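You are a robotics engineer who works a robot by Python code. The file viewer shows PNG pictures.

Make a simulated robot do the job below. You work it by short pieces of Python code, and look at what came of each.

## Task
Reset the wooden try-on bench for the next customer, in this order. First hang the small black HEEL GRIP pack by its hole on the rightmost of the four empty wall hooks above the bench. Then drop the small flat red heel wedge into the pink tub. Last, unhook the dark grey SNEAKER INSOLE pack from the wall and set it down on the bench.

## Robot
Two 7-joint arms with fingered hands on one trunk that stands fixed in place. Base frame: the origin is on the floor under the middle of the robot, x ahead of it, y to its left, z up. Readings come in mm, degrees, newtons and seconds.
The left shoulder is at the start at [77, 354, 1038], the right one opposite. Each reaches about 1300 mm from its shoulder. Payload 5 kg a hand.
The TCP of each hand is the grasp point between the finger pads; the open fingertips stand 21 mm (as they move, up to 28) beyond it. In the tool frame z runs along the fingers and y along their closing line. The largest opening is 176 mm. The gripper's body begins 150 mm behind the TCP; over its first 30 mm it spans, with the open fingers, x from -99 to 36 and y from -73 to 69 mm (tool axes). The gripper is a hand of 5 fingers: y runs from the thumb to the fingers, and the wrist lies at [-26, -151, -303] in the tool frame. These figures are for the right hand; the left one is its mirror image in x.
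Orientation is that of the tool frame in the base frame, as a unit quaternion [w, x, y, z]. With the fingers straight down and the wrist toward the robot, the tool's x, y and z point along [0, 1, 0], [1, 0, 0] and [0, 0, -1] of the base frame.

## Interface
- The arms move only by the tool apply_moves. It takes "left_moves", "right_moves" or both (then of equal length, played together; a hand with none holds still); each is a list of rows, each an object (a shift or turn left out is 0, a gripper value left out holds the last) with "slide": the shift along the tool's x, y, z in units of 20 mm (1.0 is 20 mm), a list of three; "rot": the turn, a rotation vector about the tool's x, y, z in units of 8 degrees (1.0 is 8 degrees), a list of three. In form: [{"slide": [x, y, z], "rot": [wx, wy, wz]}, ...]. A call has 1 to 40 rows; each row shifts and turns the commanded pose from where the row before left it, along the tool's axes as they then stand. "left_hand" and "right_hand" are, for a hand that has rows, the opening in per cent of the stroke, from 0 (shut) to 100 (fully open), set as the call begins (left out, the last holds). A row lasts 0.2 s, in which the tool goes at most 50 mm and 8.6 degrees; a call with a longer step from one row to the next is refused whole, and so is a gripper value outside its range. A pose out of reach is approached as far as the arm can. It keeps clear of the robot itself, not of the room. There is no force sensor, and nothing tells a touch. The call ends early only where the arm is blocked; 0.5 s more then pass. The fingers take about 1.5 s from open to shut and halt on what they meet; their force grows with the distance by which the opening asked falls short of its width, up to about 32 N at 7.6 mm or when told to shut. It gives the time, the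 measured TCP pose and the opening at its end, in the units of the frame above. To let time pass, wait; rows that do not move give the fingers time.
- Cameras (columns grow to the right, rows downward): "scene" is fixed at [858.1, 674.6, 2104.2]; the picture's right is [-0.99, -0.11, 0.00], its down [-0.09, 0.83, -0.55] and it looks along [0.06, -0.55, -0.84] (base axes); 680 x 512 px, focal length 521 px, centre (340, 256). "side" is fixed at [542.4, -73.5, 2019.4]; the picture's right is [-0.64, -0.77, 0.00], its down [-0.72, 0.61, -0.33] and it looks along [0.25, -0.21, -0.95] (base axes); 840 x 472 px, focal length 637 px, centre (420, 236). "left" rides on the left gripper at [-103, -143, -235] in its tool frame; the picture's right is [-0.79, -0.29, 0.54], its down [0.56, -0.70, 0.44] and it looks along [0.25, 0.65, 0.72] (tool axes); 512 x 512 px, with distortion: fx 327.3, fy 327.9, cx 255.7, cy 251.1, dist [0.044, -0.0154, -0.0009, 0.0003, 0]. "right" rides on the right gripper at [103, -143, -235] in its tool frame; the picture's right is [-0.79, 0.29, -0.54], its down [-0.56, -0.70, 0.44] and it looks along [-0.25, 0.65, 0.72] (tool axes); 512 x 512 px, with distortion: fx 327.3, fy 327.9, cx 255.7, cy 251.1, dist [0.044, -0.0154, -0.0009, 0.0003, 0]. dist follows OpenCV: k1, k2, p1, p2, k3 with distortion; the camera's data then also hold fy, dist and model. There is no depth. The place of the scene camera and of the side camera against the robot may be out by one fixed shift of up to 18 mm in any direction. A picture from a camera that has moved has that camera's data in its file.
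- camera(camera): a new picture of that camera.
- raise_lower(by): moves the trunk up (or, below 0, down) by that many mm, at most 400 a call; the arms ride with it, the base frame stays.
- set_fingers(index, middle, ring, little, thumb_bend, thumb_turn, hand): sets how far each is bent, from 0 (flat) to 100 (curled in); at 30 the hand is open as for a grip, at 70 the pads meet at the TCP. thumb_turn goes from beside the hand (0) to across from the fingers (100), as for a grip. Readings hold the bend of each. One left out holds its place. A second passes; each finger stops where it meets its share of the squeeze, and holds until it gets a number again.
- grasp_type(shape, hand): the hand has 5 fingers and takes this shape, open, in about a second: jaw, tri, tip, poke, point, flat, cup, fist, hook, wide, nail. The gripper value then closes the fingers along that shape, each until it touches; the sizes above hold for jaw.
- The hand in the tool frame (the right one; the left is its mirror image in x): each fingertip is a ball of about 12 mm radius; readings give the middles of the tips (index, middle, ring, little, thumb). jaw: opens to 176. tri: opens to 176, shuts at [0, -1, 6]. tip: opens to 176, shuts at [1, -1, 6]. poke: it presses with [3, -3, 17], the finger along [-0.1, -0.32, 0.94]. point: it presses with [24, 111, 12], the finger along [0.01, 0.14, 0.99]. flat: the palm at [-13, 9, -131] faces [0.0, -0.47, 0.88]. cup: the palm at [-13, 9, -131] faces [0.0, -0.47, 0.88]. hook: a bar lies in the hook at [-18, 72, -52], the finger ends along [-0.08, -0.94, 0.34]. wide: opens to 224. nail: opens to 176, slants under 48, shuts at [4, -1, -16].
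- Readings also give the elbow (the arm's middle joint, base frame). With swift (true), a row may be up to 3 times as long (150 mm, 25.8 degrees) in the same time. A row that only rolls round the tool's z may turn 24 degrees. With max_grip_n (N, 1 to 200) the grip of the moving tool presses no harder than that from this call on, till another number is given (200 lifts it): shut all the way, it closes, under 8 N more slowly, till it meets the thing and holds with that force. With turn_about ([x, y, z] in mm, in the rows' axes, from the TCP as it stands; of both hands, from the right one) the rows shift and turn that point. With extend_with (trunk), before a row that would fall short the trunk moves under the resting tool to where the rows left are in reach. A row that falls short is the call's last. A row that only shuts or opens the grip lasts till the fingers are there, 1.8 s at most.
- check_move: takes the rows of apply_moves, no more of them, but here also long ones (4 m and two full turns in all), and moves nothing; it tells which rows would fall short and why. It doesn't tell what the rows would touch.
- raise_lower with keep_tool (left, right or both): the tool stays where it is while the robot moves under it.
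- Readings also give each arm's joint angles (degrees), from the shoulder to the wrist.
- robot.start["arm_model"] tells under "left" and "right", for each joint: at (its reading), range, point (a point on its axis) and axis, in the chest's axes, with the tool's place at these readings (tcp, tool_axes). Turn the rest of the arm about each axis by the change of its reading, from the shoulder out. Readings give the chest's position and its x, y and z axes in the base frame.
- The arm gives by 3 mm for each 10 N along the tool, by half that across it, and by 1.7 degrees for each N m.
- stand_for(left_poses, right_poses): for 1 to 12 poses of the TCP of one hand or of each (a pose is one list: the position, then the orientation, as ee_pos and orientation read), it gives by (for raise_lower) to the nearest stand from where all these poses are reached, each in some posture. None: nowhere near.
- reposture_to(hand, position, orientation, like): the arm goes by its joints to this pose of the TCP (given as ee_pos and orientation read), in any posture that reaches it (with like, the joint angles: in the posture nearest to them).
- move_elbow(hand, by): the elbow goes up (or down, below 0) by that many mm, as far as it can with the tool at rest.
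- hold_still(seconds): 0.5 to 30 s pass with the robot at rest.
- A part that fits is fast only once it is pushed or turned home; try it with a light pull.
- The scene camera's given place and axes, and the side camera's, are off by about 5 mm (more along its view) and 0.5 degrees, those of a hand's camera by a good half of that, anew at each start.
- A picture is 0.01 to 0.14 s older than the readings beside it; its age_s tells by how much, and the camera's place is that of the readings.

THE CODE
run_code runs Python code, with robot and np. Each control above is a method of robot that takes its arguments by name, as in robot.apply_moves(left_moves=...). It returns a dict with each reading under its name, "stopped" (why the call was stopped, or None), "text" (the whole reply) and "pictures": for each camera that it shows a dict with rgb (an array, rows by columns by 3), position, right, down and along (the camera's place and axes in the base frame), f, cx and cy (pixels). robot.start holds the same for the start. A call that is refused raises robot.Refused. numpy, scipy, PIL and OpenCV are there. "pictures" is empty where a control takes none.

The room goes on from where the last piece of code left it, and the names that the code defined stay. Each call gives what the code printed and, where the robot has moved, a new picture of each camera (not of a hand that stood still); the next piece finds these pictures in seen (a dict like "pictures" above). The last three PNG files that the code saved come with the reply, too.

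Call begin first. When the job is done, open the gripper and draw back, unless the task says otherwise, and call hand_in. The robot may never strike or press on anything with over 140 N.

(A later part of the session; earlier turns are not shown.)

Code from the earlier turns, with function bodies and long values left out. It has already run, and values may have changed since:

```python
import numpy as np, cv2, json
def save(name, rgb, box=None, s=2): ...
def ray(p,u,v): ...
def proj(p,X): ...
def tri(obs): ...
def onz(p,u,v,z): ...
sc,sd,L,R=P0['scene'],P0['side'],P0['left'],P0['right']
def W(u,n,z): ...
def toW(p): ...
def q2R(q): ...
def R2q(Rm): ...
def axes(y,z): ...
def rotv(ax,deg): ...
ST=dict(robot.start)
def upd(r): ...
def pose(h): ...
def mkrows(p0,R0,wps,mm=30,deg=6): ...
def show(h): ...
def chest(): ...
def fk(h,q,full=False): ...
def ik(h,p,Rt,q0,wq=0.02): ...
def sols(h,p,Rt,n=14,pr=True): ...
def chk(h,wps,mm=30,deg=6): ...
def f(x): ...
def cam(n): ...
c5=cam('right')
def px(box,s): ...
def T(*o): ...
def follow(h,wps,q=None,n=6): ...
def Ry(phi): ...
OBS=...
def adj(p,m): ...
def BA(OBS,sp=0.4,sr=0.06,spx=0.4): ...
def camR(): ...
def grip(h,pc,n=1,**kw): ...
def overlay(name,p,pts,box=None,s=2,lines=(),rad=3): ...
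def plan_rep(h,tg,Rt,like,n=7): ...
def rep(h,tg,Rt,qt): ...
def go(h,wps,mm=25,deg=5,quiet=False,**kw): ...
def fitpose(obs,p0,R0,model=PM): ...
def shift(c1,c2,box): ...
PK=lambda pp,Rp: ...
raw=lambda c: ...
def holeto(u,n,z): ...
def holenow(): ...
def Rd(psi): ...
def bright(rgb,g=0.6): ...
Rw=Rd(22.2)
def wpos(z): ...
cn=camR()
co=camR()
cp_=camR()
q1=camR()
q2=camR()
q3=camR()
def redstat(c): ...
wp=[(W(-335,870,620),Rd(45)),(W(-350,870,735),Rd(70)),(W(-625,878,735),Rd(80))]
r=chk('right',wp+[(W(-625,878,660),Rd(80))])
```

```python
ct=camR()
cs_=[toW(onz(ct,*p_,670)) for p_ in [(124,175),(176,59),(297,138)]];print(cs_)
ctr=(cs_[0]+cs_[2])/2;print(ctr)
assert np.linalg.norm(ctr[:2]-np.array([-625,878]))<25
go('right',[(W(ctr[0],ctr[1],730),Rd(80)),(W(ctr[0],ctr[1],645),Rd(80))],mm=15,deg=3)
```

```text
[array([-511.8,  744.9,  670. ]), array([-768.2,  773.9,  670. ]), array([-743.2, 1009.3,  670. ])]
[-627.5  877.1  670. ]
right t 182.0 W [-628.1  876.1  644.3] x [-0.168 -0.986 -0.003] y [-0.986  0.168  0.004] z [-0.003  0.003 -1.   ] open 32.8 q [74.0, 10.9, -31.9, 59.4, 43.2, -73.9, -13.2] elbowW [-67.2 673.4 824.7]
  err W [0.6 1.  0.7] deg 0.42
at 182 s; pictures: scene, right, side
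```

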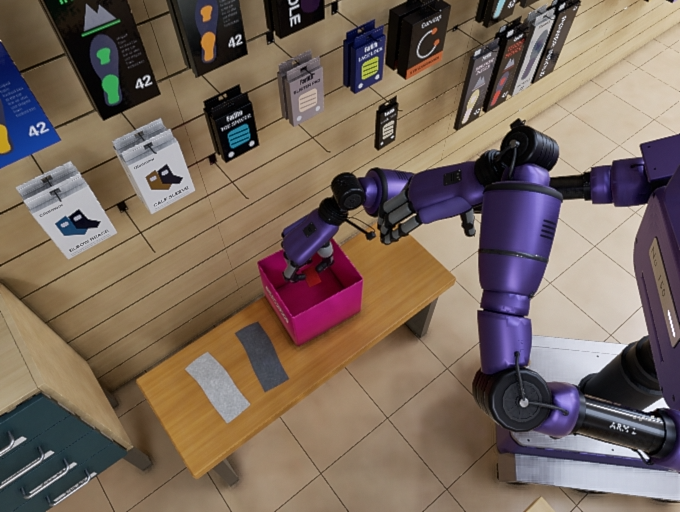

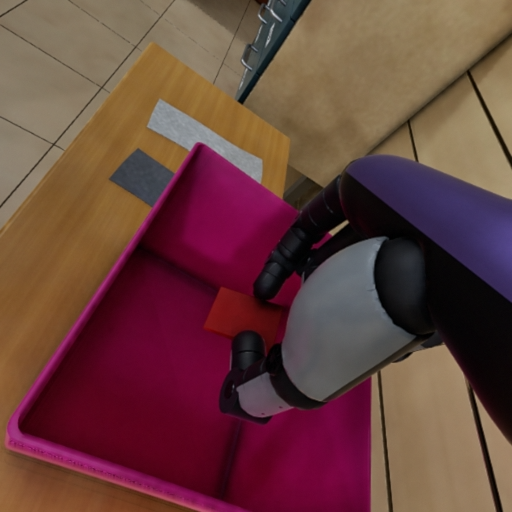

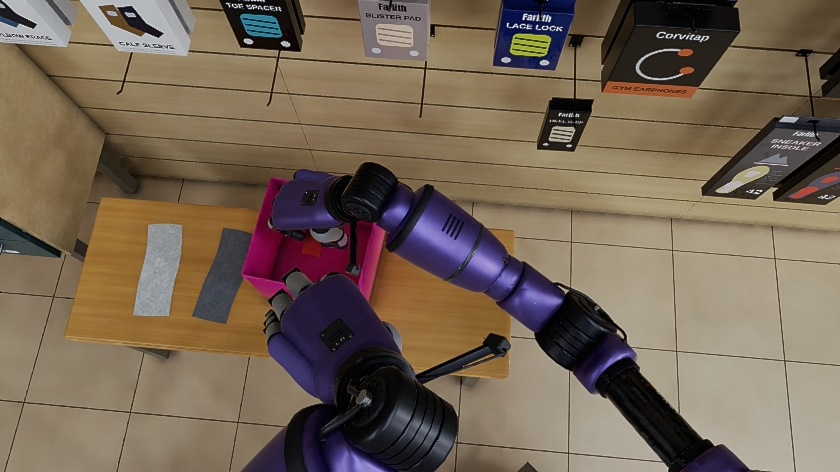

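```python
grip('right',36,n=5,max_grip_n=20)
go('right',[(W(ctr[0],ctr[1],740),Rd(80))],mm=20)
cu=camR();save('a.png',bright(cu['rgb']),(0,150,330,480),3)
go('right',[(W(-300,850,740),Rd(70))])
save('b.png',cam('side')['rgb'],(230,165,400,315),6)
```

```text
open 62.8 [[0.0, 44.2, -1.8], [-16.3, -6.8, -82.9], [-43.5, -12.1, -96.7], [-63.1, -16.1, -107.7], [-0.3, -44.7, -2.0]] [58.0, 93.0, 95.0, 96.0, 48.0, 100.0]
right t 186.3 W [-627.7  876.9  739. ] x [-0.17  -0.985  0.002] y [-0.985  0.17  -0.001] z [ 0.001 -0.002 -1.   ] open 62.8 q [79.6, 10.6, -30.7, 60.4, 44.0, -80.5, -11.3] elbowW [-77.7 683.  871.8]
  err W [0.2 0.2 1. ] deg 0.26
right t 189.6 W [-301.7  849.8  738.2] x [-0.341 -0.94   0.001] y [-0.94   0.341  0.009] z [-0.009  0.002 -1.   ] open 63.2 q [53.2, 37.8, -15.9, 110.8, 52.0, -94.4, 6.8] elbowW [204.5 718.6 753.4]
  err W [1.7 0.2 1.8] deg 0.52
at 190 s; pictures: scene, right, side, a.png, b.png
```

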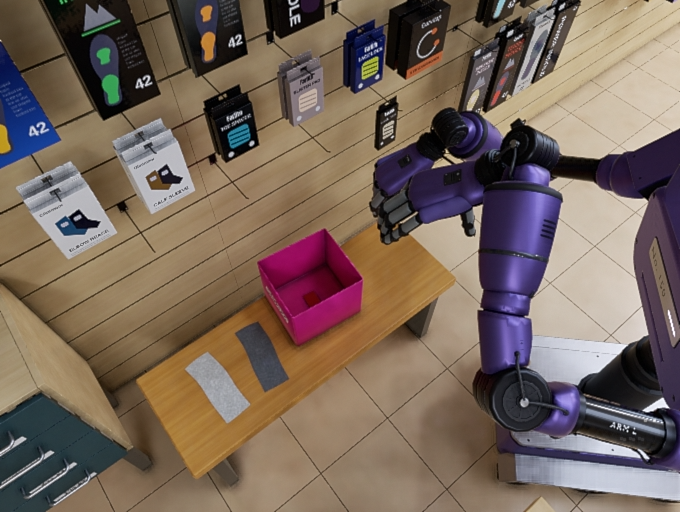

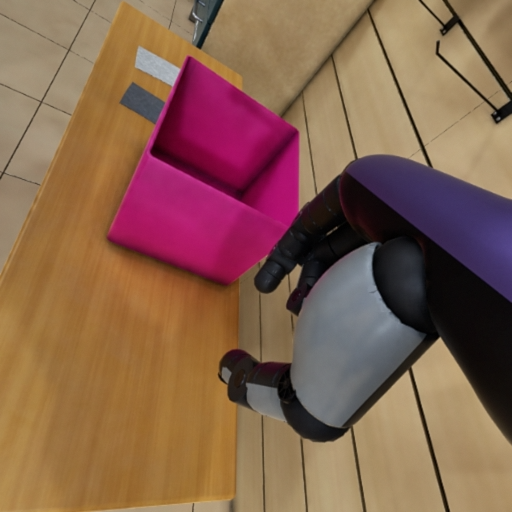

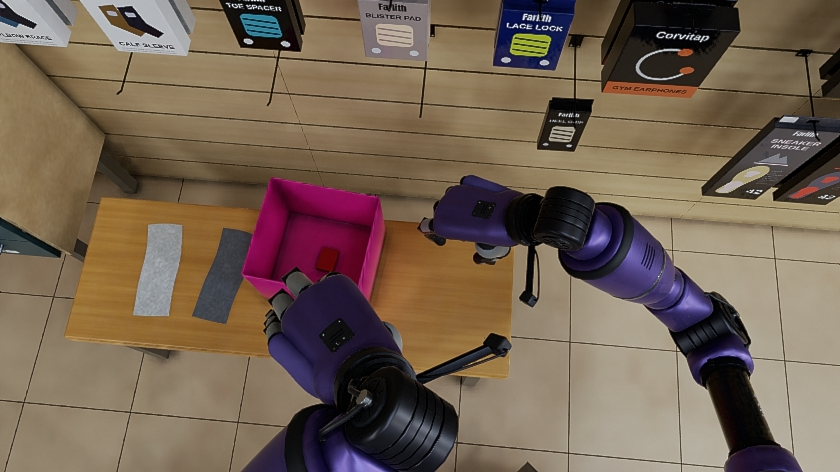

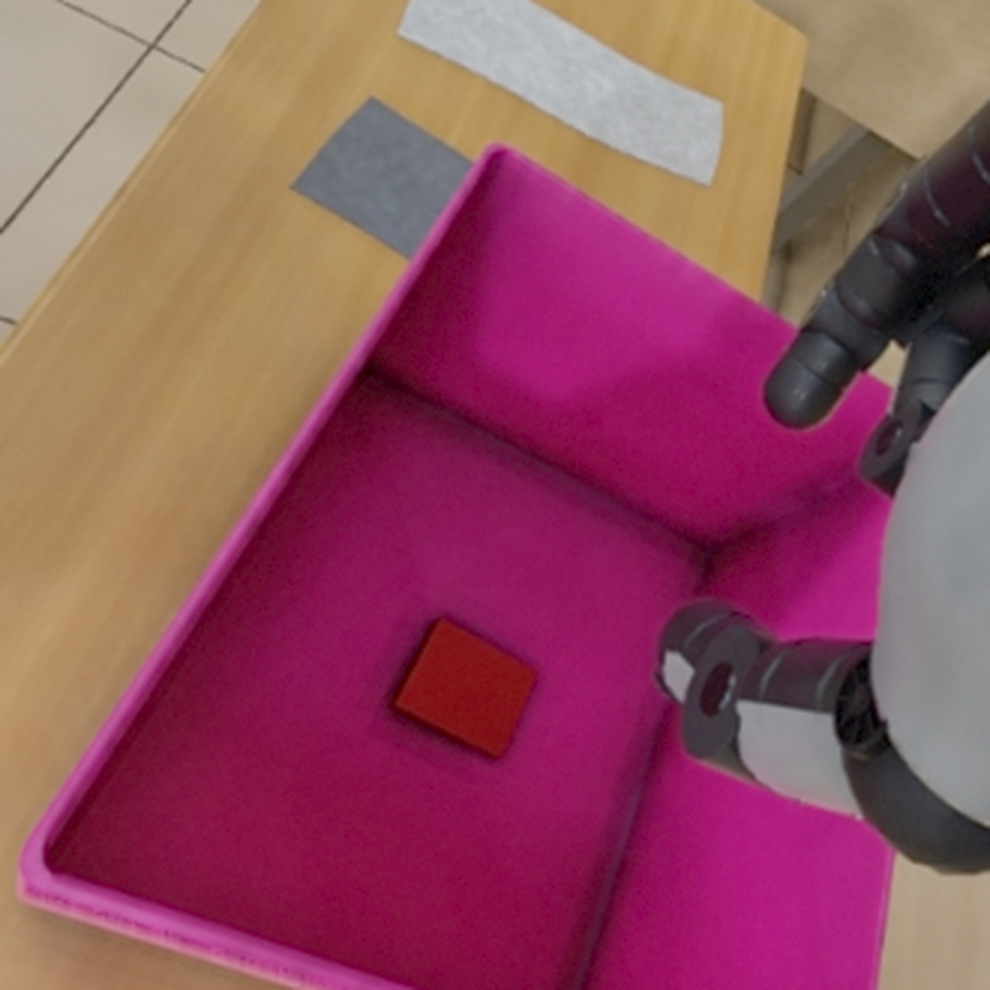

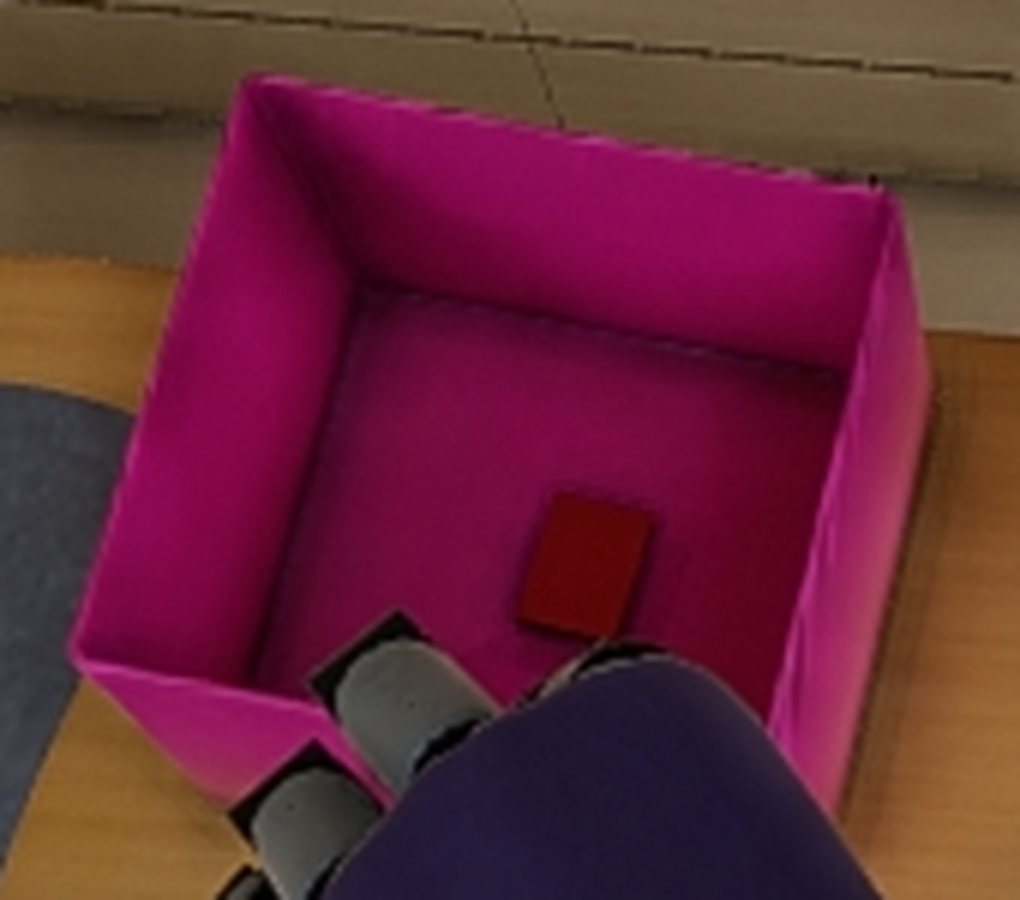

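```python
tg=W(200,930,720)
sols('right',tg,Ry(20),10)
sols('right',W(320,1080,770),Ry(0),10)
wp=[(W(-150,800,680),Rd(70)),(W(-50,860,660),Ry(60)),(tg,Ry(20))]
r=chk('right',wp+[(W(320,1000,770),Ry(0)),(W(320,1080,770),Ry(0))])
q=follow('right',wp+[(W(320,1000,770),Ry(0)),(W(320,1080,770),Ry(0))])
```

```text
m 11 [-28.  59.  -0. 133. 133.  99.  13.] elbow [598. 508. 820.] wrist [162. 594. 694.]
  m 11 [-26.  41.   8. 133. 126.  84.   0.] elbow [577. 393. 726.] wrist [162. 594. 694.]
  m 11 [-21.  20.  17. 133. 122.  65. -13.] elbow [485. 270. 631.] wrist [162. 594. 694.]
  m 11 [-24.  30.  12. 133. 124.  74.  -7.] elbow [539. 327. 674.] wrist [162. 594. 694.]
  m 10 [ -5. -13.  36. 133. -51. -32. 136.] elbow [216. 155. 561.] wrist [162. 594. 694.]
  m 8 [ -3. -15.  38. 133. 132.  29. -47.] elbow [194. 152. 561.] wrist [162. 594. 694.]
  m 10 [ 94. -13. 121. 118.  59. -39. -41.] elbow [-204.  592.  945.] wrist [169. 777. 744.]
  m 7 [-45. 140. -19. 118.  39. -95. -90.] elbow [ 193.  776. 1206.] wrist [169. 777. 744.]
  m 4 [ 45. -19.  72. 118. -38. -17.  90.] elbow [-83. 406. 634.] wrist [169. 777. 744.]
  m 3 [  74.   90. -101.  118.   -6. -112. -143.] elbow [ 530.  677. 1015.] wrist [169. 777. 744.]
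  m 3 [ -35.  115.   -9.  118. -161.  108.   66.] elbow [ 390.  752. 1149.] wrist [169. 777. 744.]
  m 3 [ -47.  144.  -21.  118. -139.   92.   94.] elbow [ 156.  775. 1206.] wrist [169. 777. 744.]
Traceback (most recent call last):
  File "code61", line 6, in <module>
    r=chk('right',wp+[(W(320,1000,770),Ry(0)),(W(320,1080,770),Ry(0))])
  File "code5", line 6, in chk
    r=robot.check_move(**{h+'_moves':rows});print(len(rows),'rows:',r['text'].split('\n')[0][:500]);return r
Refused: the rows must be a list of 1 to 40 entries
at 190 s; pictures: none, as the robot has not moved
```

```python
wp=[(W(-180,800,680),Rd(70)),(W(-120,830,660),Ry(70))]
r=chk('right',wp)
q=follow('right',wp+[(W(60,900,680),Ry(35)),(W(230,960,720),Ry(15)),(W(320,1000,770),Ry(0)),(W(320,1080,770),Ry(0))])
if 'every row' in r['text']: go('right',wp)
```

```text
25 rows: every row is in reach
[-180.  800.  680.] [ 33.  46.  -5. 123.  56. -90.   7.] e 0.0 elb [336. 666. 721.] wr [-29. 773. 983.]
[-120.  830.  660.] [ -2. -20.  34. 127.  61. -30.  25.] e 0.0 elb [157. 129. 571.] wr [113. 585. 634.]
[ 60. 900. 680.] [ -5. -20.  32. 130. -40. -17. 122.] e 0.0 elb [170. 114. 576.] wr [110. 566. 654.]
[230. 960. 720.] [  6. -18.  45. 130. -47. -27. 125.] e 0.0 elb [126. 189. 556.] wr [163. 629. 694.]
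[ 320. 1000.  770.] [ 19. -15.  52. 128. -57. -36. 125.] e 0.0 elb [ 74. 287. 552.] wr [169. 697. 744.]
[ 320. 1080.  770.] [ 25.  -8.  52. 118. -58. -36. 126.] e 0.0 elb [ 77. 365. 555.] wr [169. 777. 744.]
right t 196.9 W [-121.9  829.4  660.1] x [-0.004  0.002  1.   ] y [ 0.34   0.941 -0.001] z [-0.941  0.34  -0.004] open 63.2 q [-12.1, -3.3, 21.3, 127.7, 37.6, -14.4, 59.6] elbowW [317.2 167.  572.4]
  err W [ 1.9  0.6 -0.1] deg 0.28
at 197 s; pictures: scene, right, side
```

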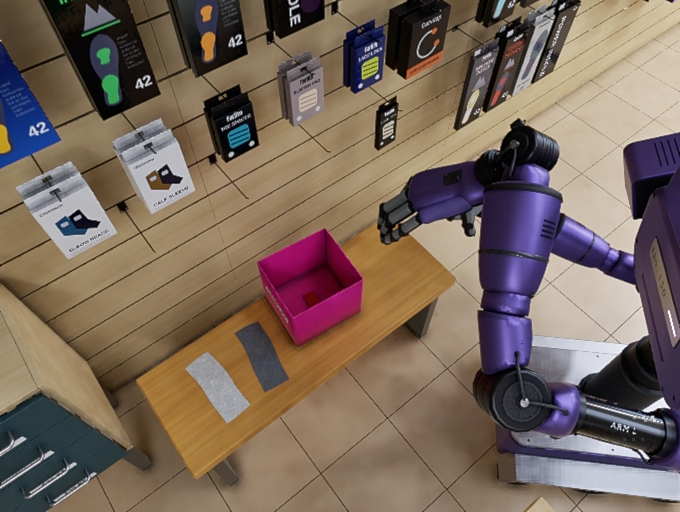

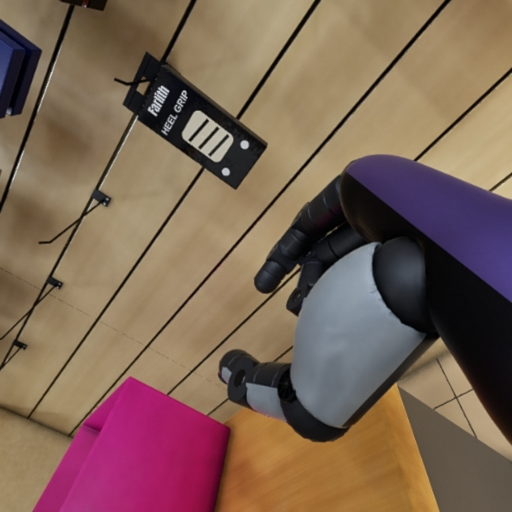

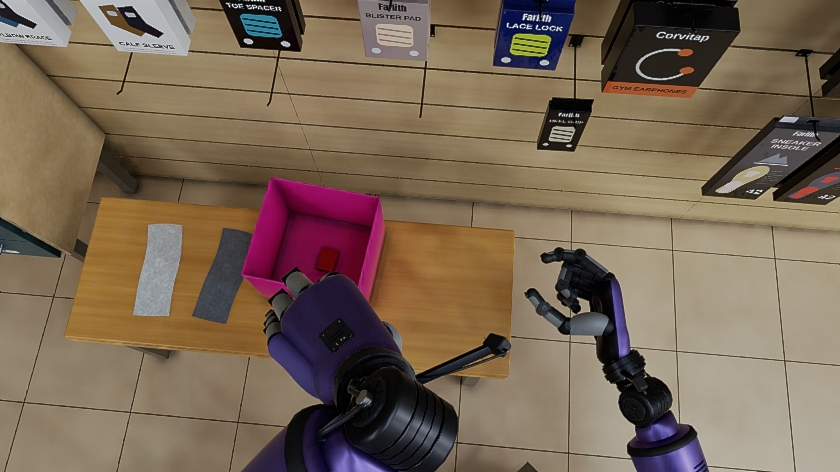

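```python
tg=W(170,950,740)
qt=plan_rep('right',tg,Ry(25),[-10,15,22,130,122,55,-15],7)
```

```text
target q [-17.  16.  21. 133. 127.  56. -21.] e 0.0
  tcp [-115.  824.  670.] z [-0.94  0.34  0.01] elb [313. 166. 572.] wr [118. 579. 640.]
  tcp [-85. 832. 746.] z [-0.91  0.38  0.16] elb [338. 181. 574.] wr [128. 586. 651.]
  tcp [-37. 848. 802.] z [-0.85  0.46  0.27] elb [362. 198. 578.] wr [137. 593. 663.]
  tcp [ 22. 873. 832.] z [-0.74  0.57  0.34] elb [385. 214. 584.] wr [145. 598. 676.]
  tcp [ 82. 903. 832.] z [-0.63  0.71  0.33] elb [408. 231. 591.] wr [152. 604. 688.]
  tcp [133. 932. 800.] z [-0.51  0.83  0.21] elb [430. 249. 599.] wr [157. 608. 701.]
  tcp [170. 950. 740.] z [-0.42  0.91  0.  ] elb [450. 267. 609.] wr [161. 612. 714.]
at 197 s; pictures: none, as the robot has not moved
```

```python
rep('right',tg,Ry(25),qt)
r=upd(robot.grasp_type(shape='tri',hand='right'))
i1=cam('right')
wp=[(W(400,975,740),Ry(22))]
r=chk('right',wp)
if 'every row' in r['text']:
    go('right',wp);i2=cam('right')
save('a.png',bright(i1['rgb'],.75),None,2)
```

```text
right t 200.6 W [170.3 950.4 740.3] x [ 0.002 -0.     1.   ] y [ 0.906  0.423 -0.002] z [-0.423  0.906  0.001] open 63.2 q [-24.6, 34.9, 13.9, 134.5, 127.7, 72.3, -5.9] elbowW [559.1 357.2 697.5]
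  err [-0.3 -0.4 -0.3]
8 rows: every row is in reach
right t 204.9 W [400.1 973.8 741.2] x [-0.     0.003  1.   ] y [ 0.926  0.378 -0.001] z [-0.378  0.926 -0.003] open 167.6 q [-47.1, 30.8, 39.9, 127.4, 132.9, 52.9, 11.0] elbowW [635.2 251.2 807.2]
  err W [-0.1  1.2 -1.2] deg 0.3
at 205 s; pictures: scene, right, side, a.png
```

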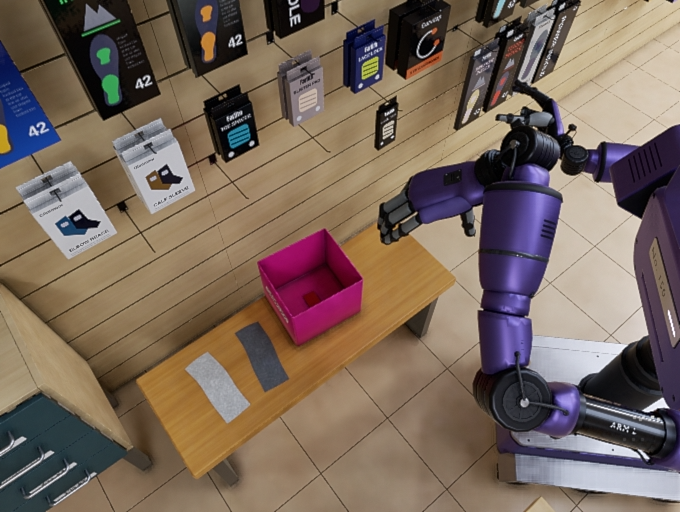

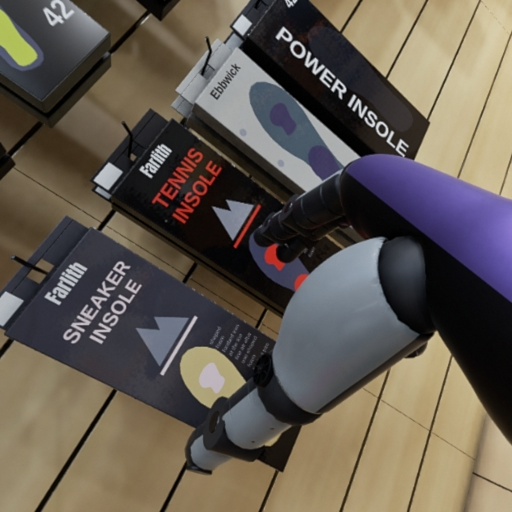

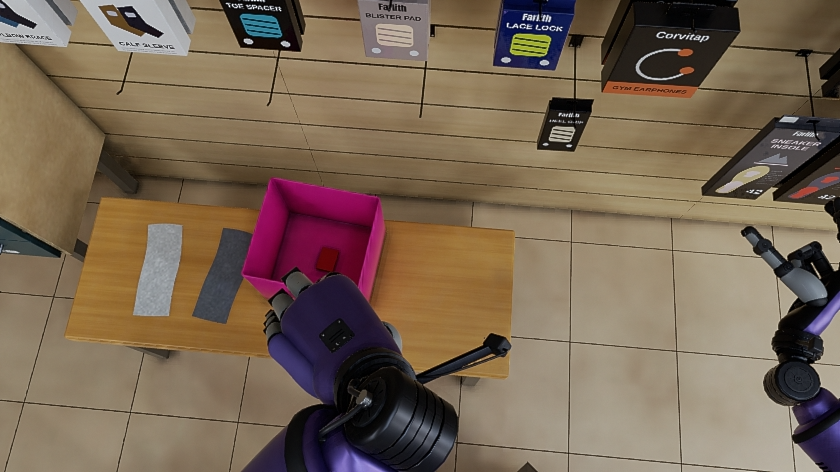

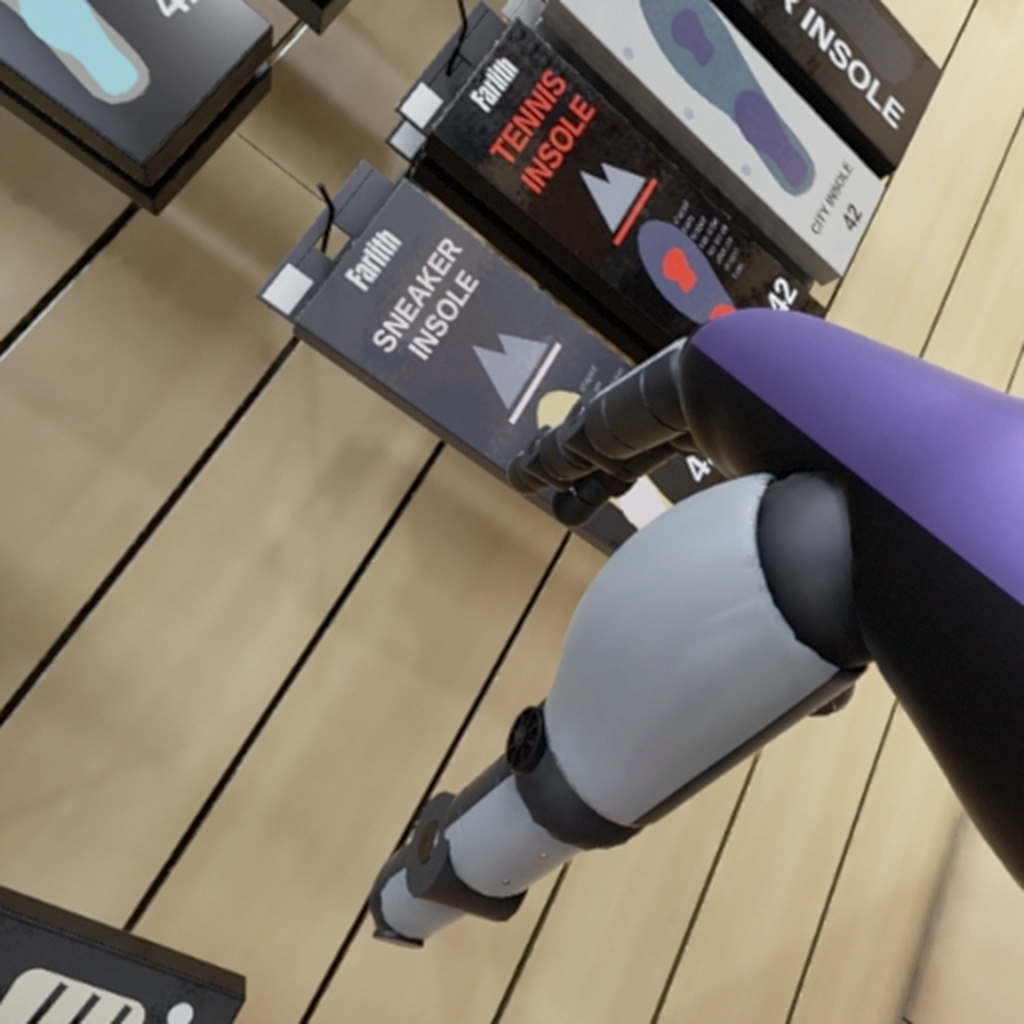

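```python
wp=[(W(320,990,790),Ry(5))]
r=chk('right',wp)
if 'every row' in r['text']:
    go('right',wp);i3=cam('right')
save('a.png',bright(i1['rgb'],.7),(115,30,265,180),7)
save('b.png',bright(i2['rgb'],.7),(0,160,180,350),6)
```

```text
4 rows: every row is in reach
right t 209.3 W [320.6 991.6 788.4] x [0.    0.003 1.   ] y [ 0.996  0.089 -0.   ] z [-0.089  0.996 -0.003] open 167.7 q [-23.6, 37.3, 25.0, 132.8, 135.5, 86.6, -10.1] elbowW [564.6 381.6 706.1]
  err W [-0.6 -1.6  1.6] deg 0.2
at 210 s; pictures: scene, right, side, a.png, b.png
```

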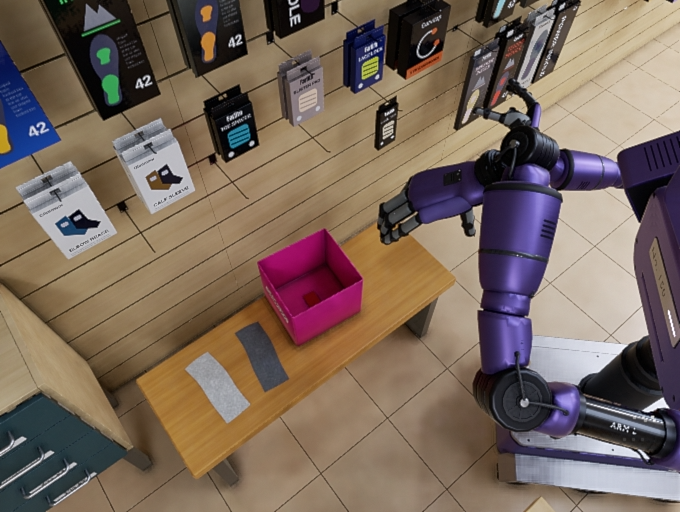

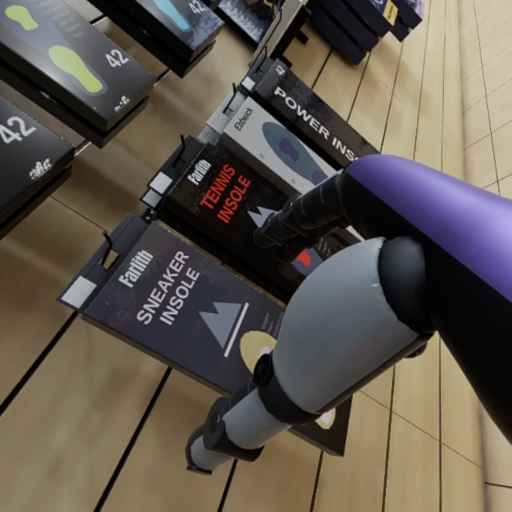

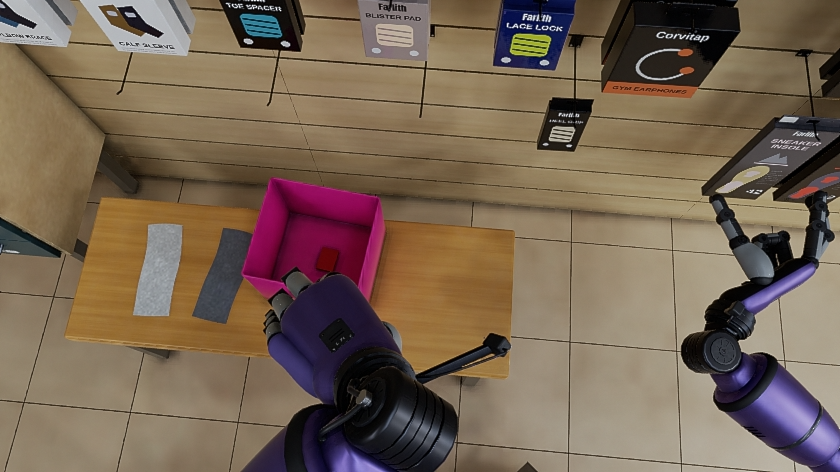

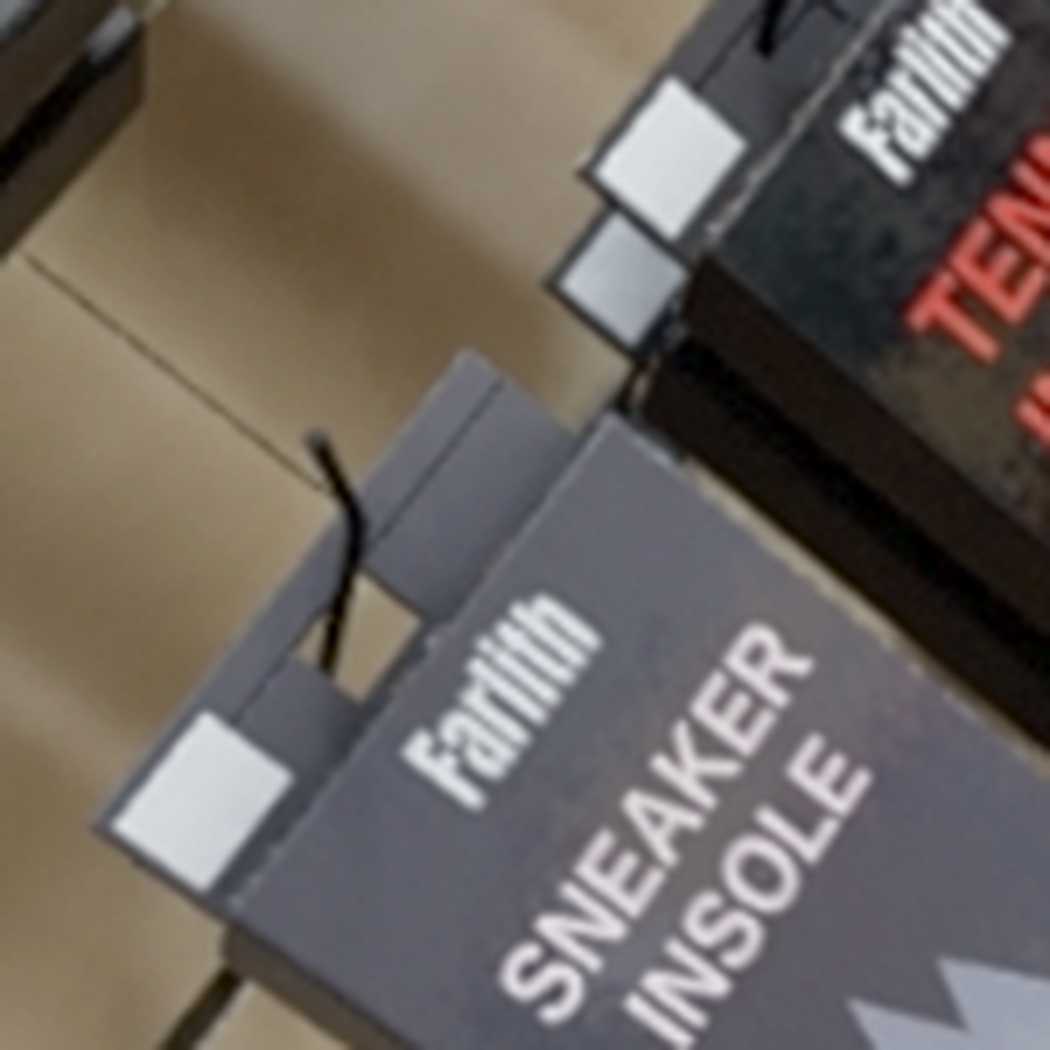

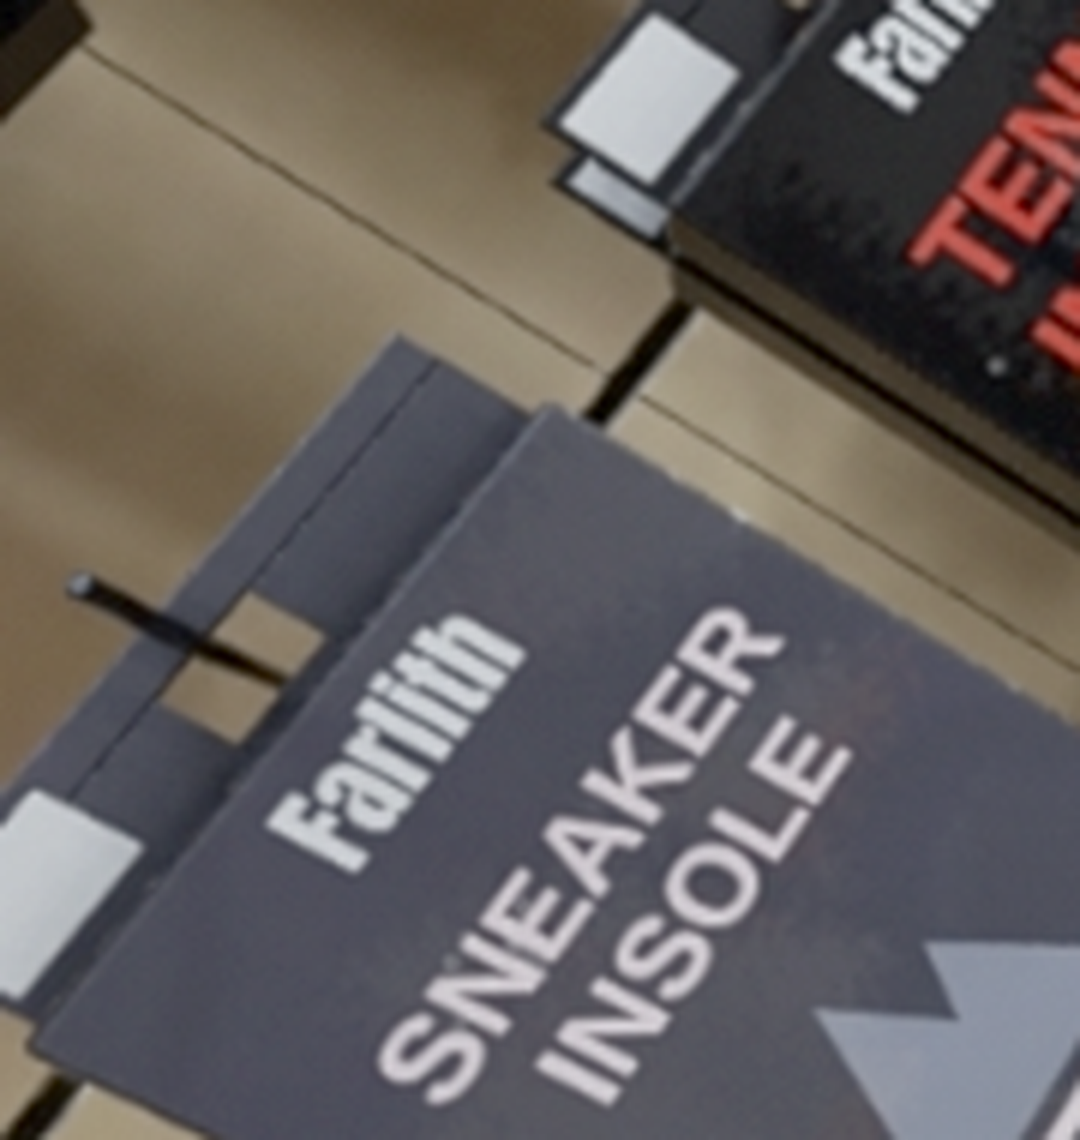

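```python
save('a.png',bright(i3['rgb'],.7),(45,160,205,330),6)
save('b.png',bright(i3['rgb'],.7),(270,370,380,480),8)
save('c.png',bright(i2['rgb'],.7),(160,290,330,490),5)
```

```text
at 210 s; pictures: a.png, b.png, c.png
```

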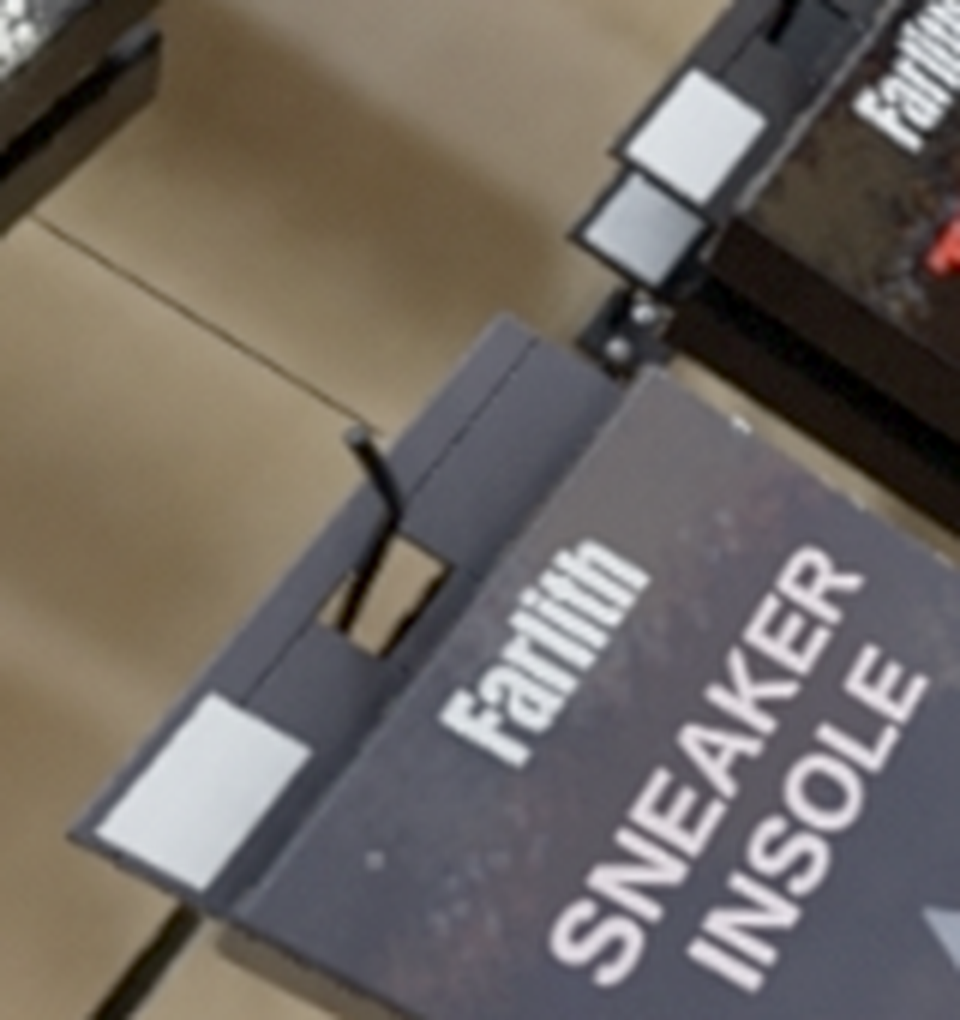

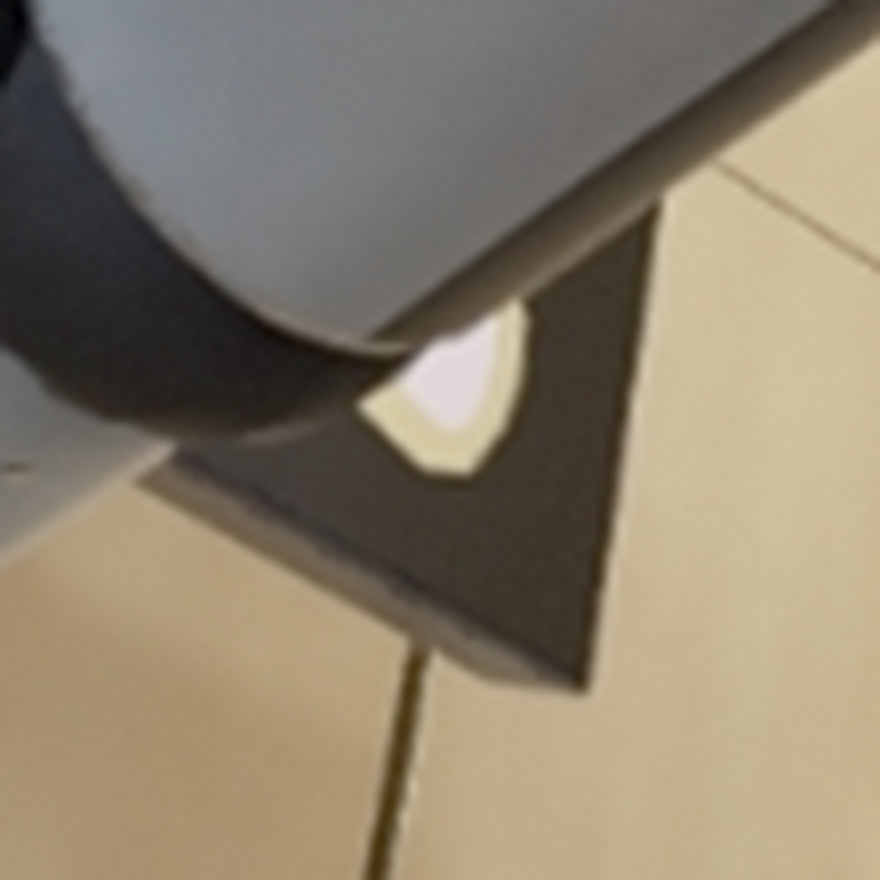

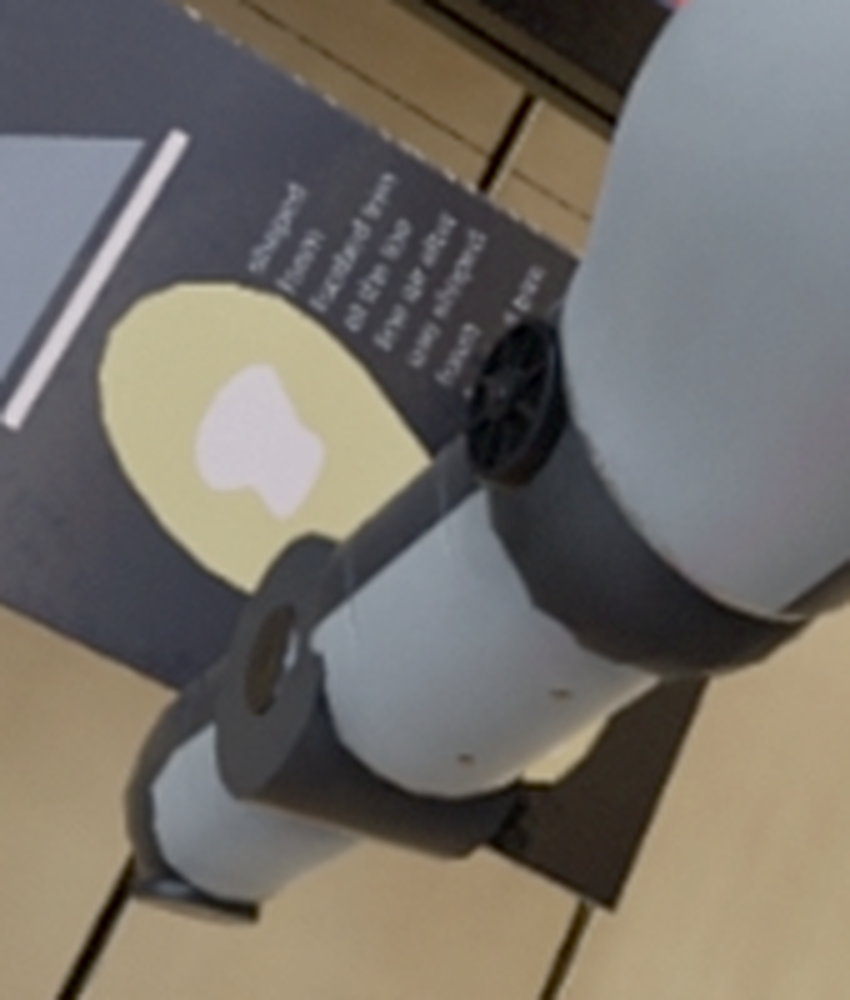

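```python
b1=px((115,30),7);b2=px((0,160),6);b3=px((45,160),6);b4=px((270,370),8);b5=px((160,290),5)
IO={
'i_tip':[(i1,*b1(315,437)),(i2,*b2(80,584)),(i3,*b3(356,437))],
'i_bend':[(i1,*b1(357,520)),(i3,*b3(393,512))],
'i_tabR':[(i1,*b1(468,346)),(i2,*b2(399,333)),(i3,*b3(503,312))],
'i_tabL':[(i1,*b1(91,828)),(i3,*b3(66,836))],
'i_topR':[(i1,*b1(614,411)),(i2,*b2(550,402)),(i3,*b3(653,364))],
'i_topL':[(i1,*b1(232,910)),(i2,*b2(30,1045)),(i3,*b3(228,917))],
'i_topLb':[(i1,*b1(222,962)),(i3,*b3(215,955))],
'i_lab1':[(i1,*b1(207,711)),(i2,*b2(37,788)),(i3,*b3(213,692))],
'i_lab2':[(i1,*b1(294,775)),(i2,*b2(143,846)),(i3,*b3(313,750))],
'i_lab3':[(i1,*b1(203,893)),(i2,*b2(17,1000)),(i3,*b3(200,892))],
'i_hTR':[(i1,*b1(358,570)),(i2,*b2(250,591)),(i3,*b3(395,532))],
'i_hBR':[(i1,*b1(424,622)),(i2,*b2(326,636)),(i3,*b3(449,568))],
'i_hBL':[(i1,*b1(359,704)),(i2,*b2(237,746)),(i3,*b3(379,660))],
'i_hTL':[(i1,*b1(294,652)),(i2,*b2(159,700)),(i3,*b3(319,617))],
'i_botL':[(i2,*b5(614,911)),(i3,*b4(588,695)),(R,220,477.5)],
't_topL':[(i1,*b1(708,245)),(i2,*b2(675,213)),(i3,*b3(738,212))],
't_tabL':[(i1,*b1(578,172)),(i2,*b2(541,123)),(i3,*b3(610,150))],
't2_tabL':[(i1,*b1(544,286)),(i2,*b2(549,181)),(i3,*b3(567,237))],
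't_lab1':[(i1,*b1(670,77)),(i2,*b2(653,12)),(i3,*b3(696,68))],
't_lab2':[(i1,*b1(747,145)),(i2,*b2(741,73)),(i3,*b3(768,122))],
}
OBS2=dict(OBS);OBS2.update(IO)
MR2,PT2=BA(OBS2)
for k in IO: print(k,toW(PT2[k]))
print(toW(PT2['tip']))
```

```text
mount [-0.86  0.7  -0.78 -0.22  0.08  0.24] sd [1.03 0.74 1.01 0.08 0.09 0.08] rms px 0.25470479751908964
view dev [0.74 0.43 0.17 0.14 0.17 0.05]
i_tip [ 347.5 1056.1  935.7]
i_bend [ 341.1 1058.7  924.1]
i_tabR [ 409.2 1103.4  936.4]
i_tabL [ 286.5 1108.   936.7]
i_topR [ 411.1 1091.7  907.6]
i_topL [ 284.2 1094.8  908.4]
i_topLb [ 284.3 1121.4  908.1]
i_lab1 [ 316.3 1103.   932.9]
i_lab2 [ 315.8 1101.9  914.8]
i_lab3 [ 287.4 1103.4  915.1]
i_hTR [ 358.5 1104.7  927.6]
i_hBR [ 358.6 1106.3  914.7]
i_hBL [ 336.2 1105.   914.5]
i_hTL [ 336.6 1103.3  927.6]
i_botL [ 283.5 1094.9  567.2]
t_topL [ 452.7 1090.9  911.6]
t_tabL [ 456.  1103.7  940.7]
t2_tabL [ 455.9 1140.   941. ]
t_lab1 [ 485.9 1102.   937.8]
t_lab2 [ 486.  1102.4  919.3]
[-101.3 1056.6  911.2]
at 210 s; pictures: none, as the robot has not moved
```

```python
MR=MR2;PT=PT2
print('bench front edge',[toW(onz(adj(c5,MR),*p_,450)) for p_ in [(0,275),(130,157),(265,17)]],[toW(onz(ct,*p_,450)) for p_ in [(0,237),(62,105),(114,0)]])
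grip('right',83)
Ri=Ry(-1)
ft=np.array(ST['right_fingertips']);ymid=((ft[0][1]+ft[1][1])/2+ft[4][1])/2;print(ymid)
def ipos(n,z=745): return W(347.6-ymid,n,z)
wp=[(ipos(1030),Ri),(ipos(1062),Ri)]
r=chk('right',wp+[(ipos(1098),Ri)])
if 'every row' in r['text']:
    go('right',wp,mm=15)
    j1=camR();p,Rc=pose('right')
    ft=np.array(ST['right_fingertips'])
    tips=[p+Rc@ft[i] for i in (0,1,4)];print([toW(t) for t in tips])
    j1b=dict(j1);j1b['rgb']=bright(j1['rgb'],.7)
    overlay('a.png',j1b,np.array([PT[k] for k in IO]+tips),(0,80,400,500),2.6,lines=[[W(411,1092,908),W(411,1092,567)],[W(452.7,1091,908),W(452.7,1091,567)],[W(284,1095,908),W(284,1095,567)]])
    save('b.png',bright(cam('side')['rgb'],.8),(680,90,840,300),5)
```

```text
bench front edge [array([-256.8,  629.3,  450. ]), array([-477.2,  634.7,  450. ]), array([-1208.1,   627.6,   450. ])] [array([-514.6,  631.3,  450. ]), array([-810.6,  630.9,  450. ]), array([-1237.7,   638.5,   450. ])]
open 143.3 [[14.9, 81.8, 7.4], [-14.7, 82.0, 7.2], [-44.7, -12.4, -99.8], [-64.2, -14.1, -111.2], [-0.4, -81.8, 5.5]] [38.0, 38.0, 96.0, 97.0, 37.0, 98.0]
0.05000000000000426
7 rows: every row is in reach
right t 215.1 W [ 348.6 1061.5  744.3] x [0.001 0.001 1.   ] y [ 1.    -0.018 -0.001] z [ 0.018  1.    -0.001] open 146.3 q [-14.4, 39.0, 21.3, 119.4, 134.3, 86.7, -7.4] elbowW [526.9 431.3 684.1]
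  err W [-1.1  0.5  0.7] deg 0.08
[array([ 434.3, 1066.9,  759.9]), array([ 434. , 1067.7,  728.2]), array([ 261.7, 1068. ,  744.6])]
at 215 s; pictures: scene, right, side, a.png, b.png
```

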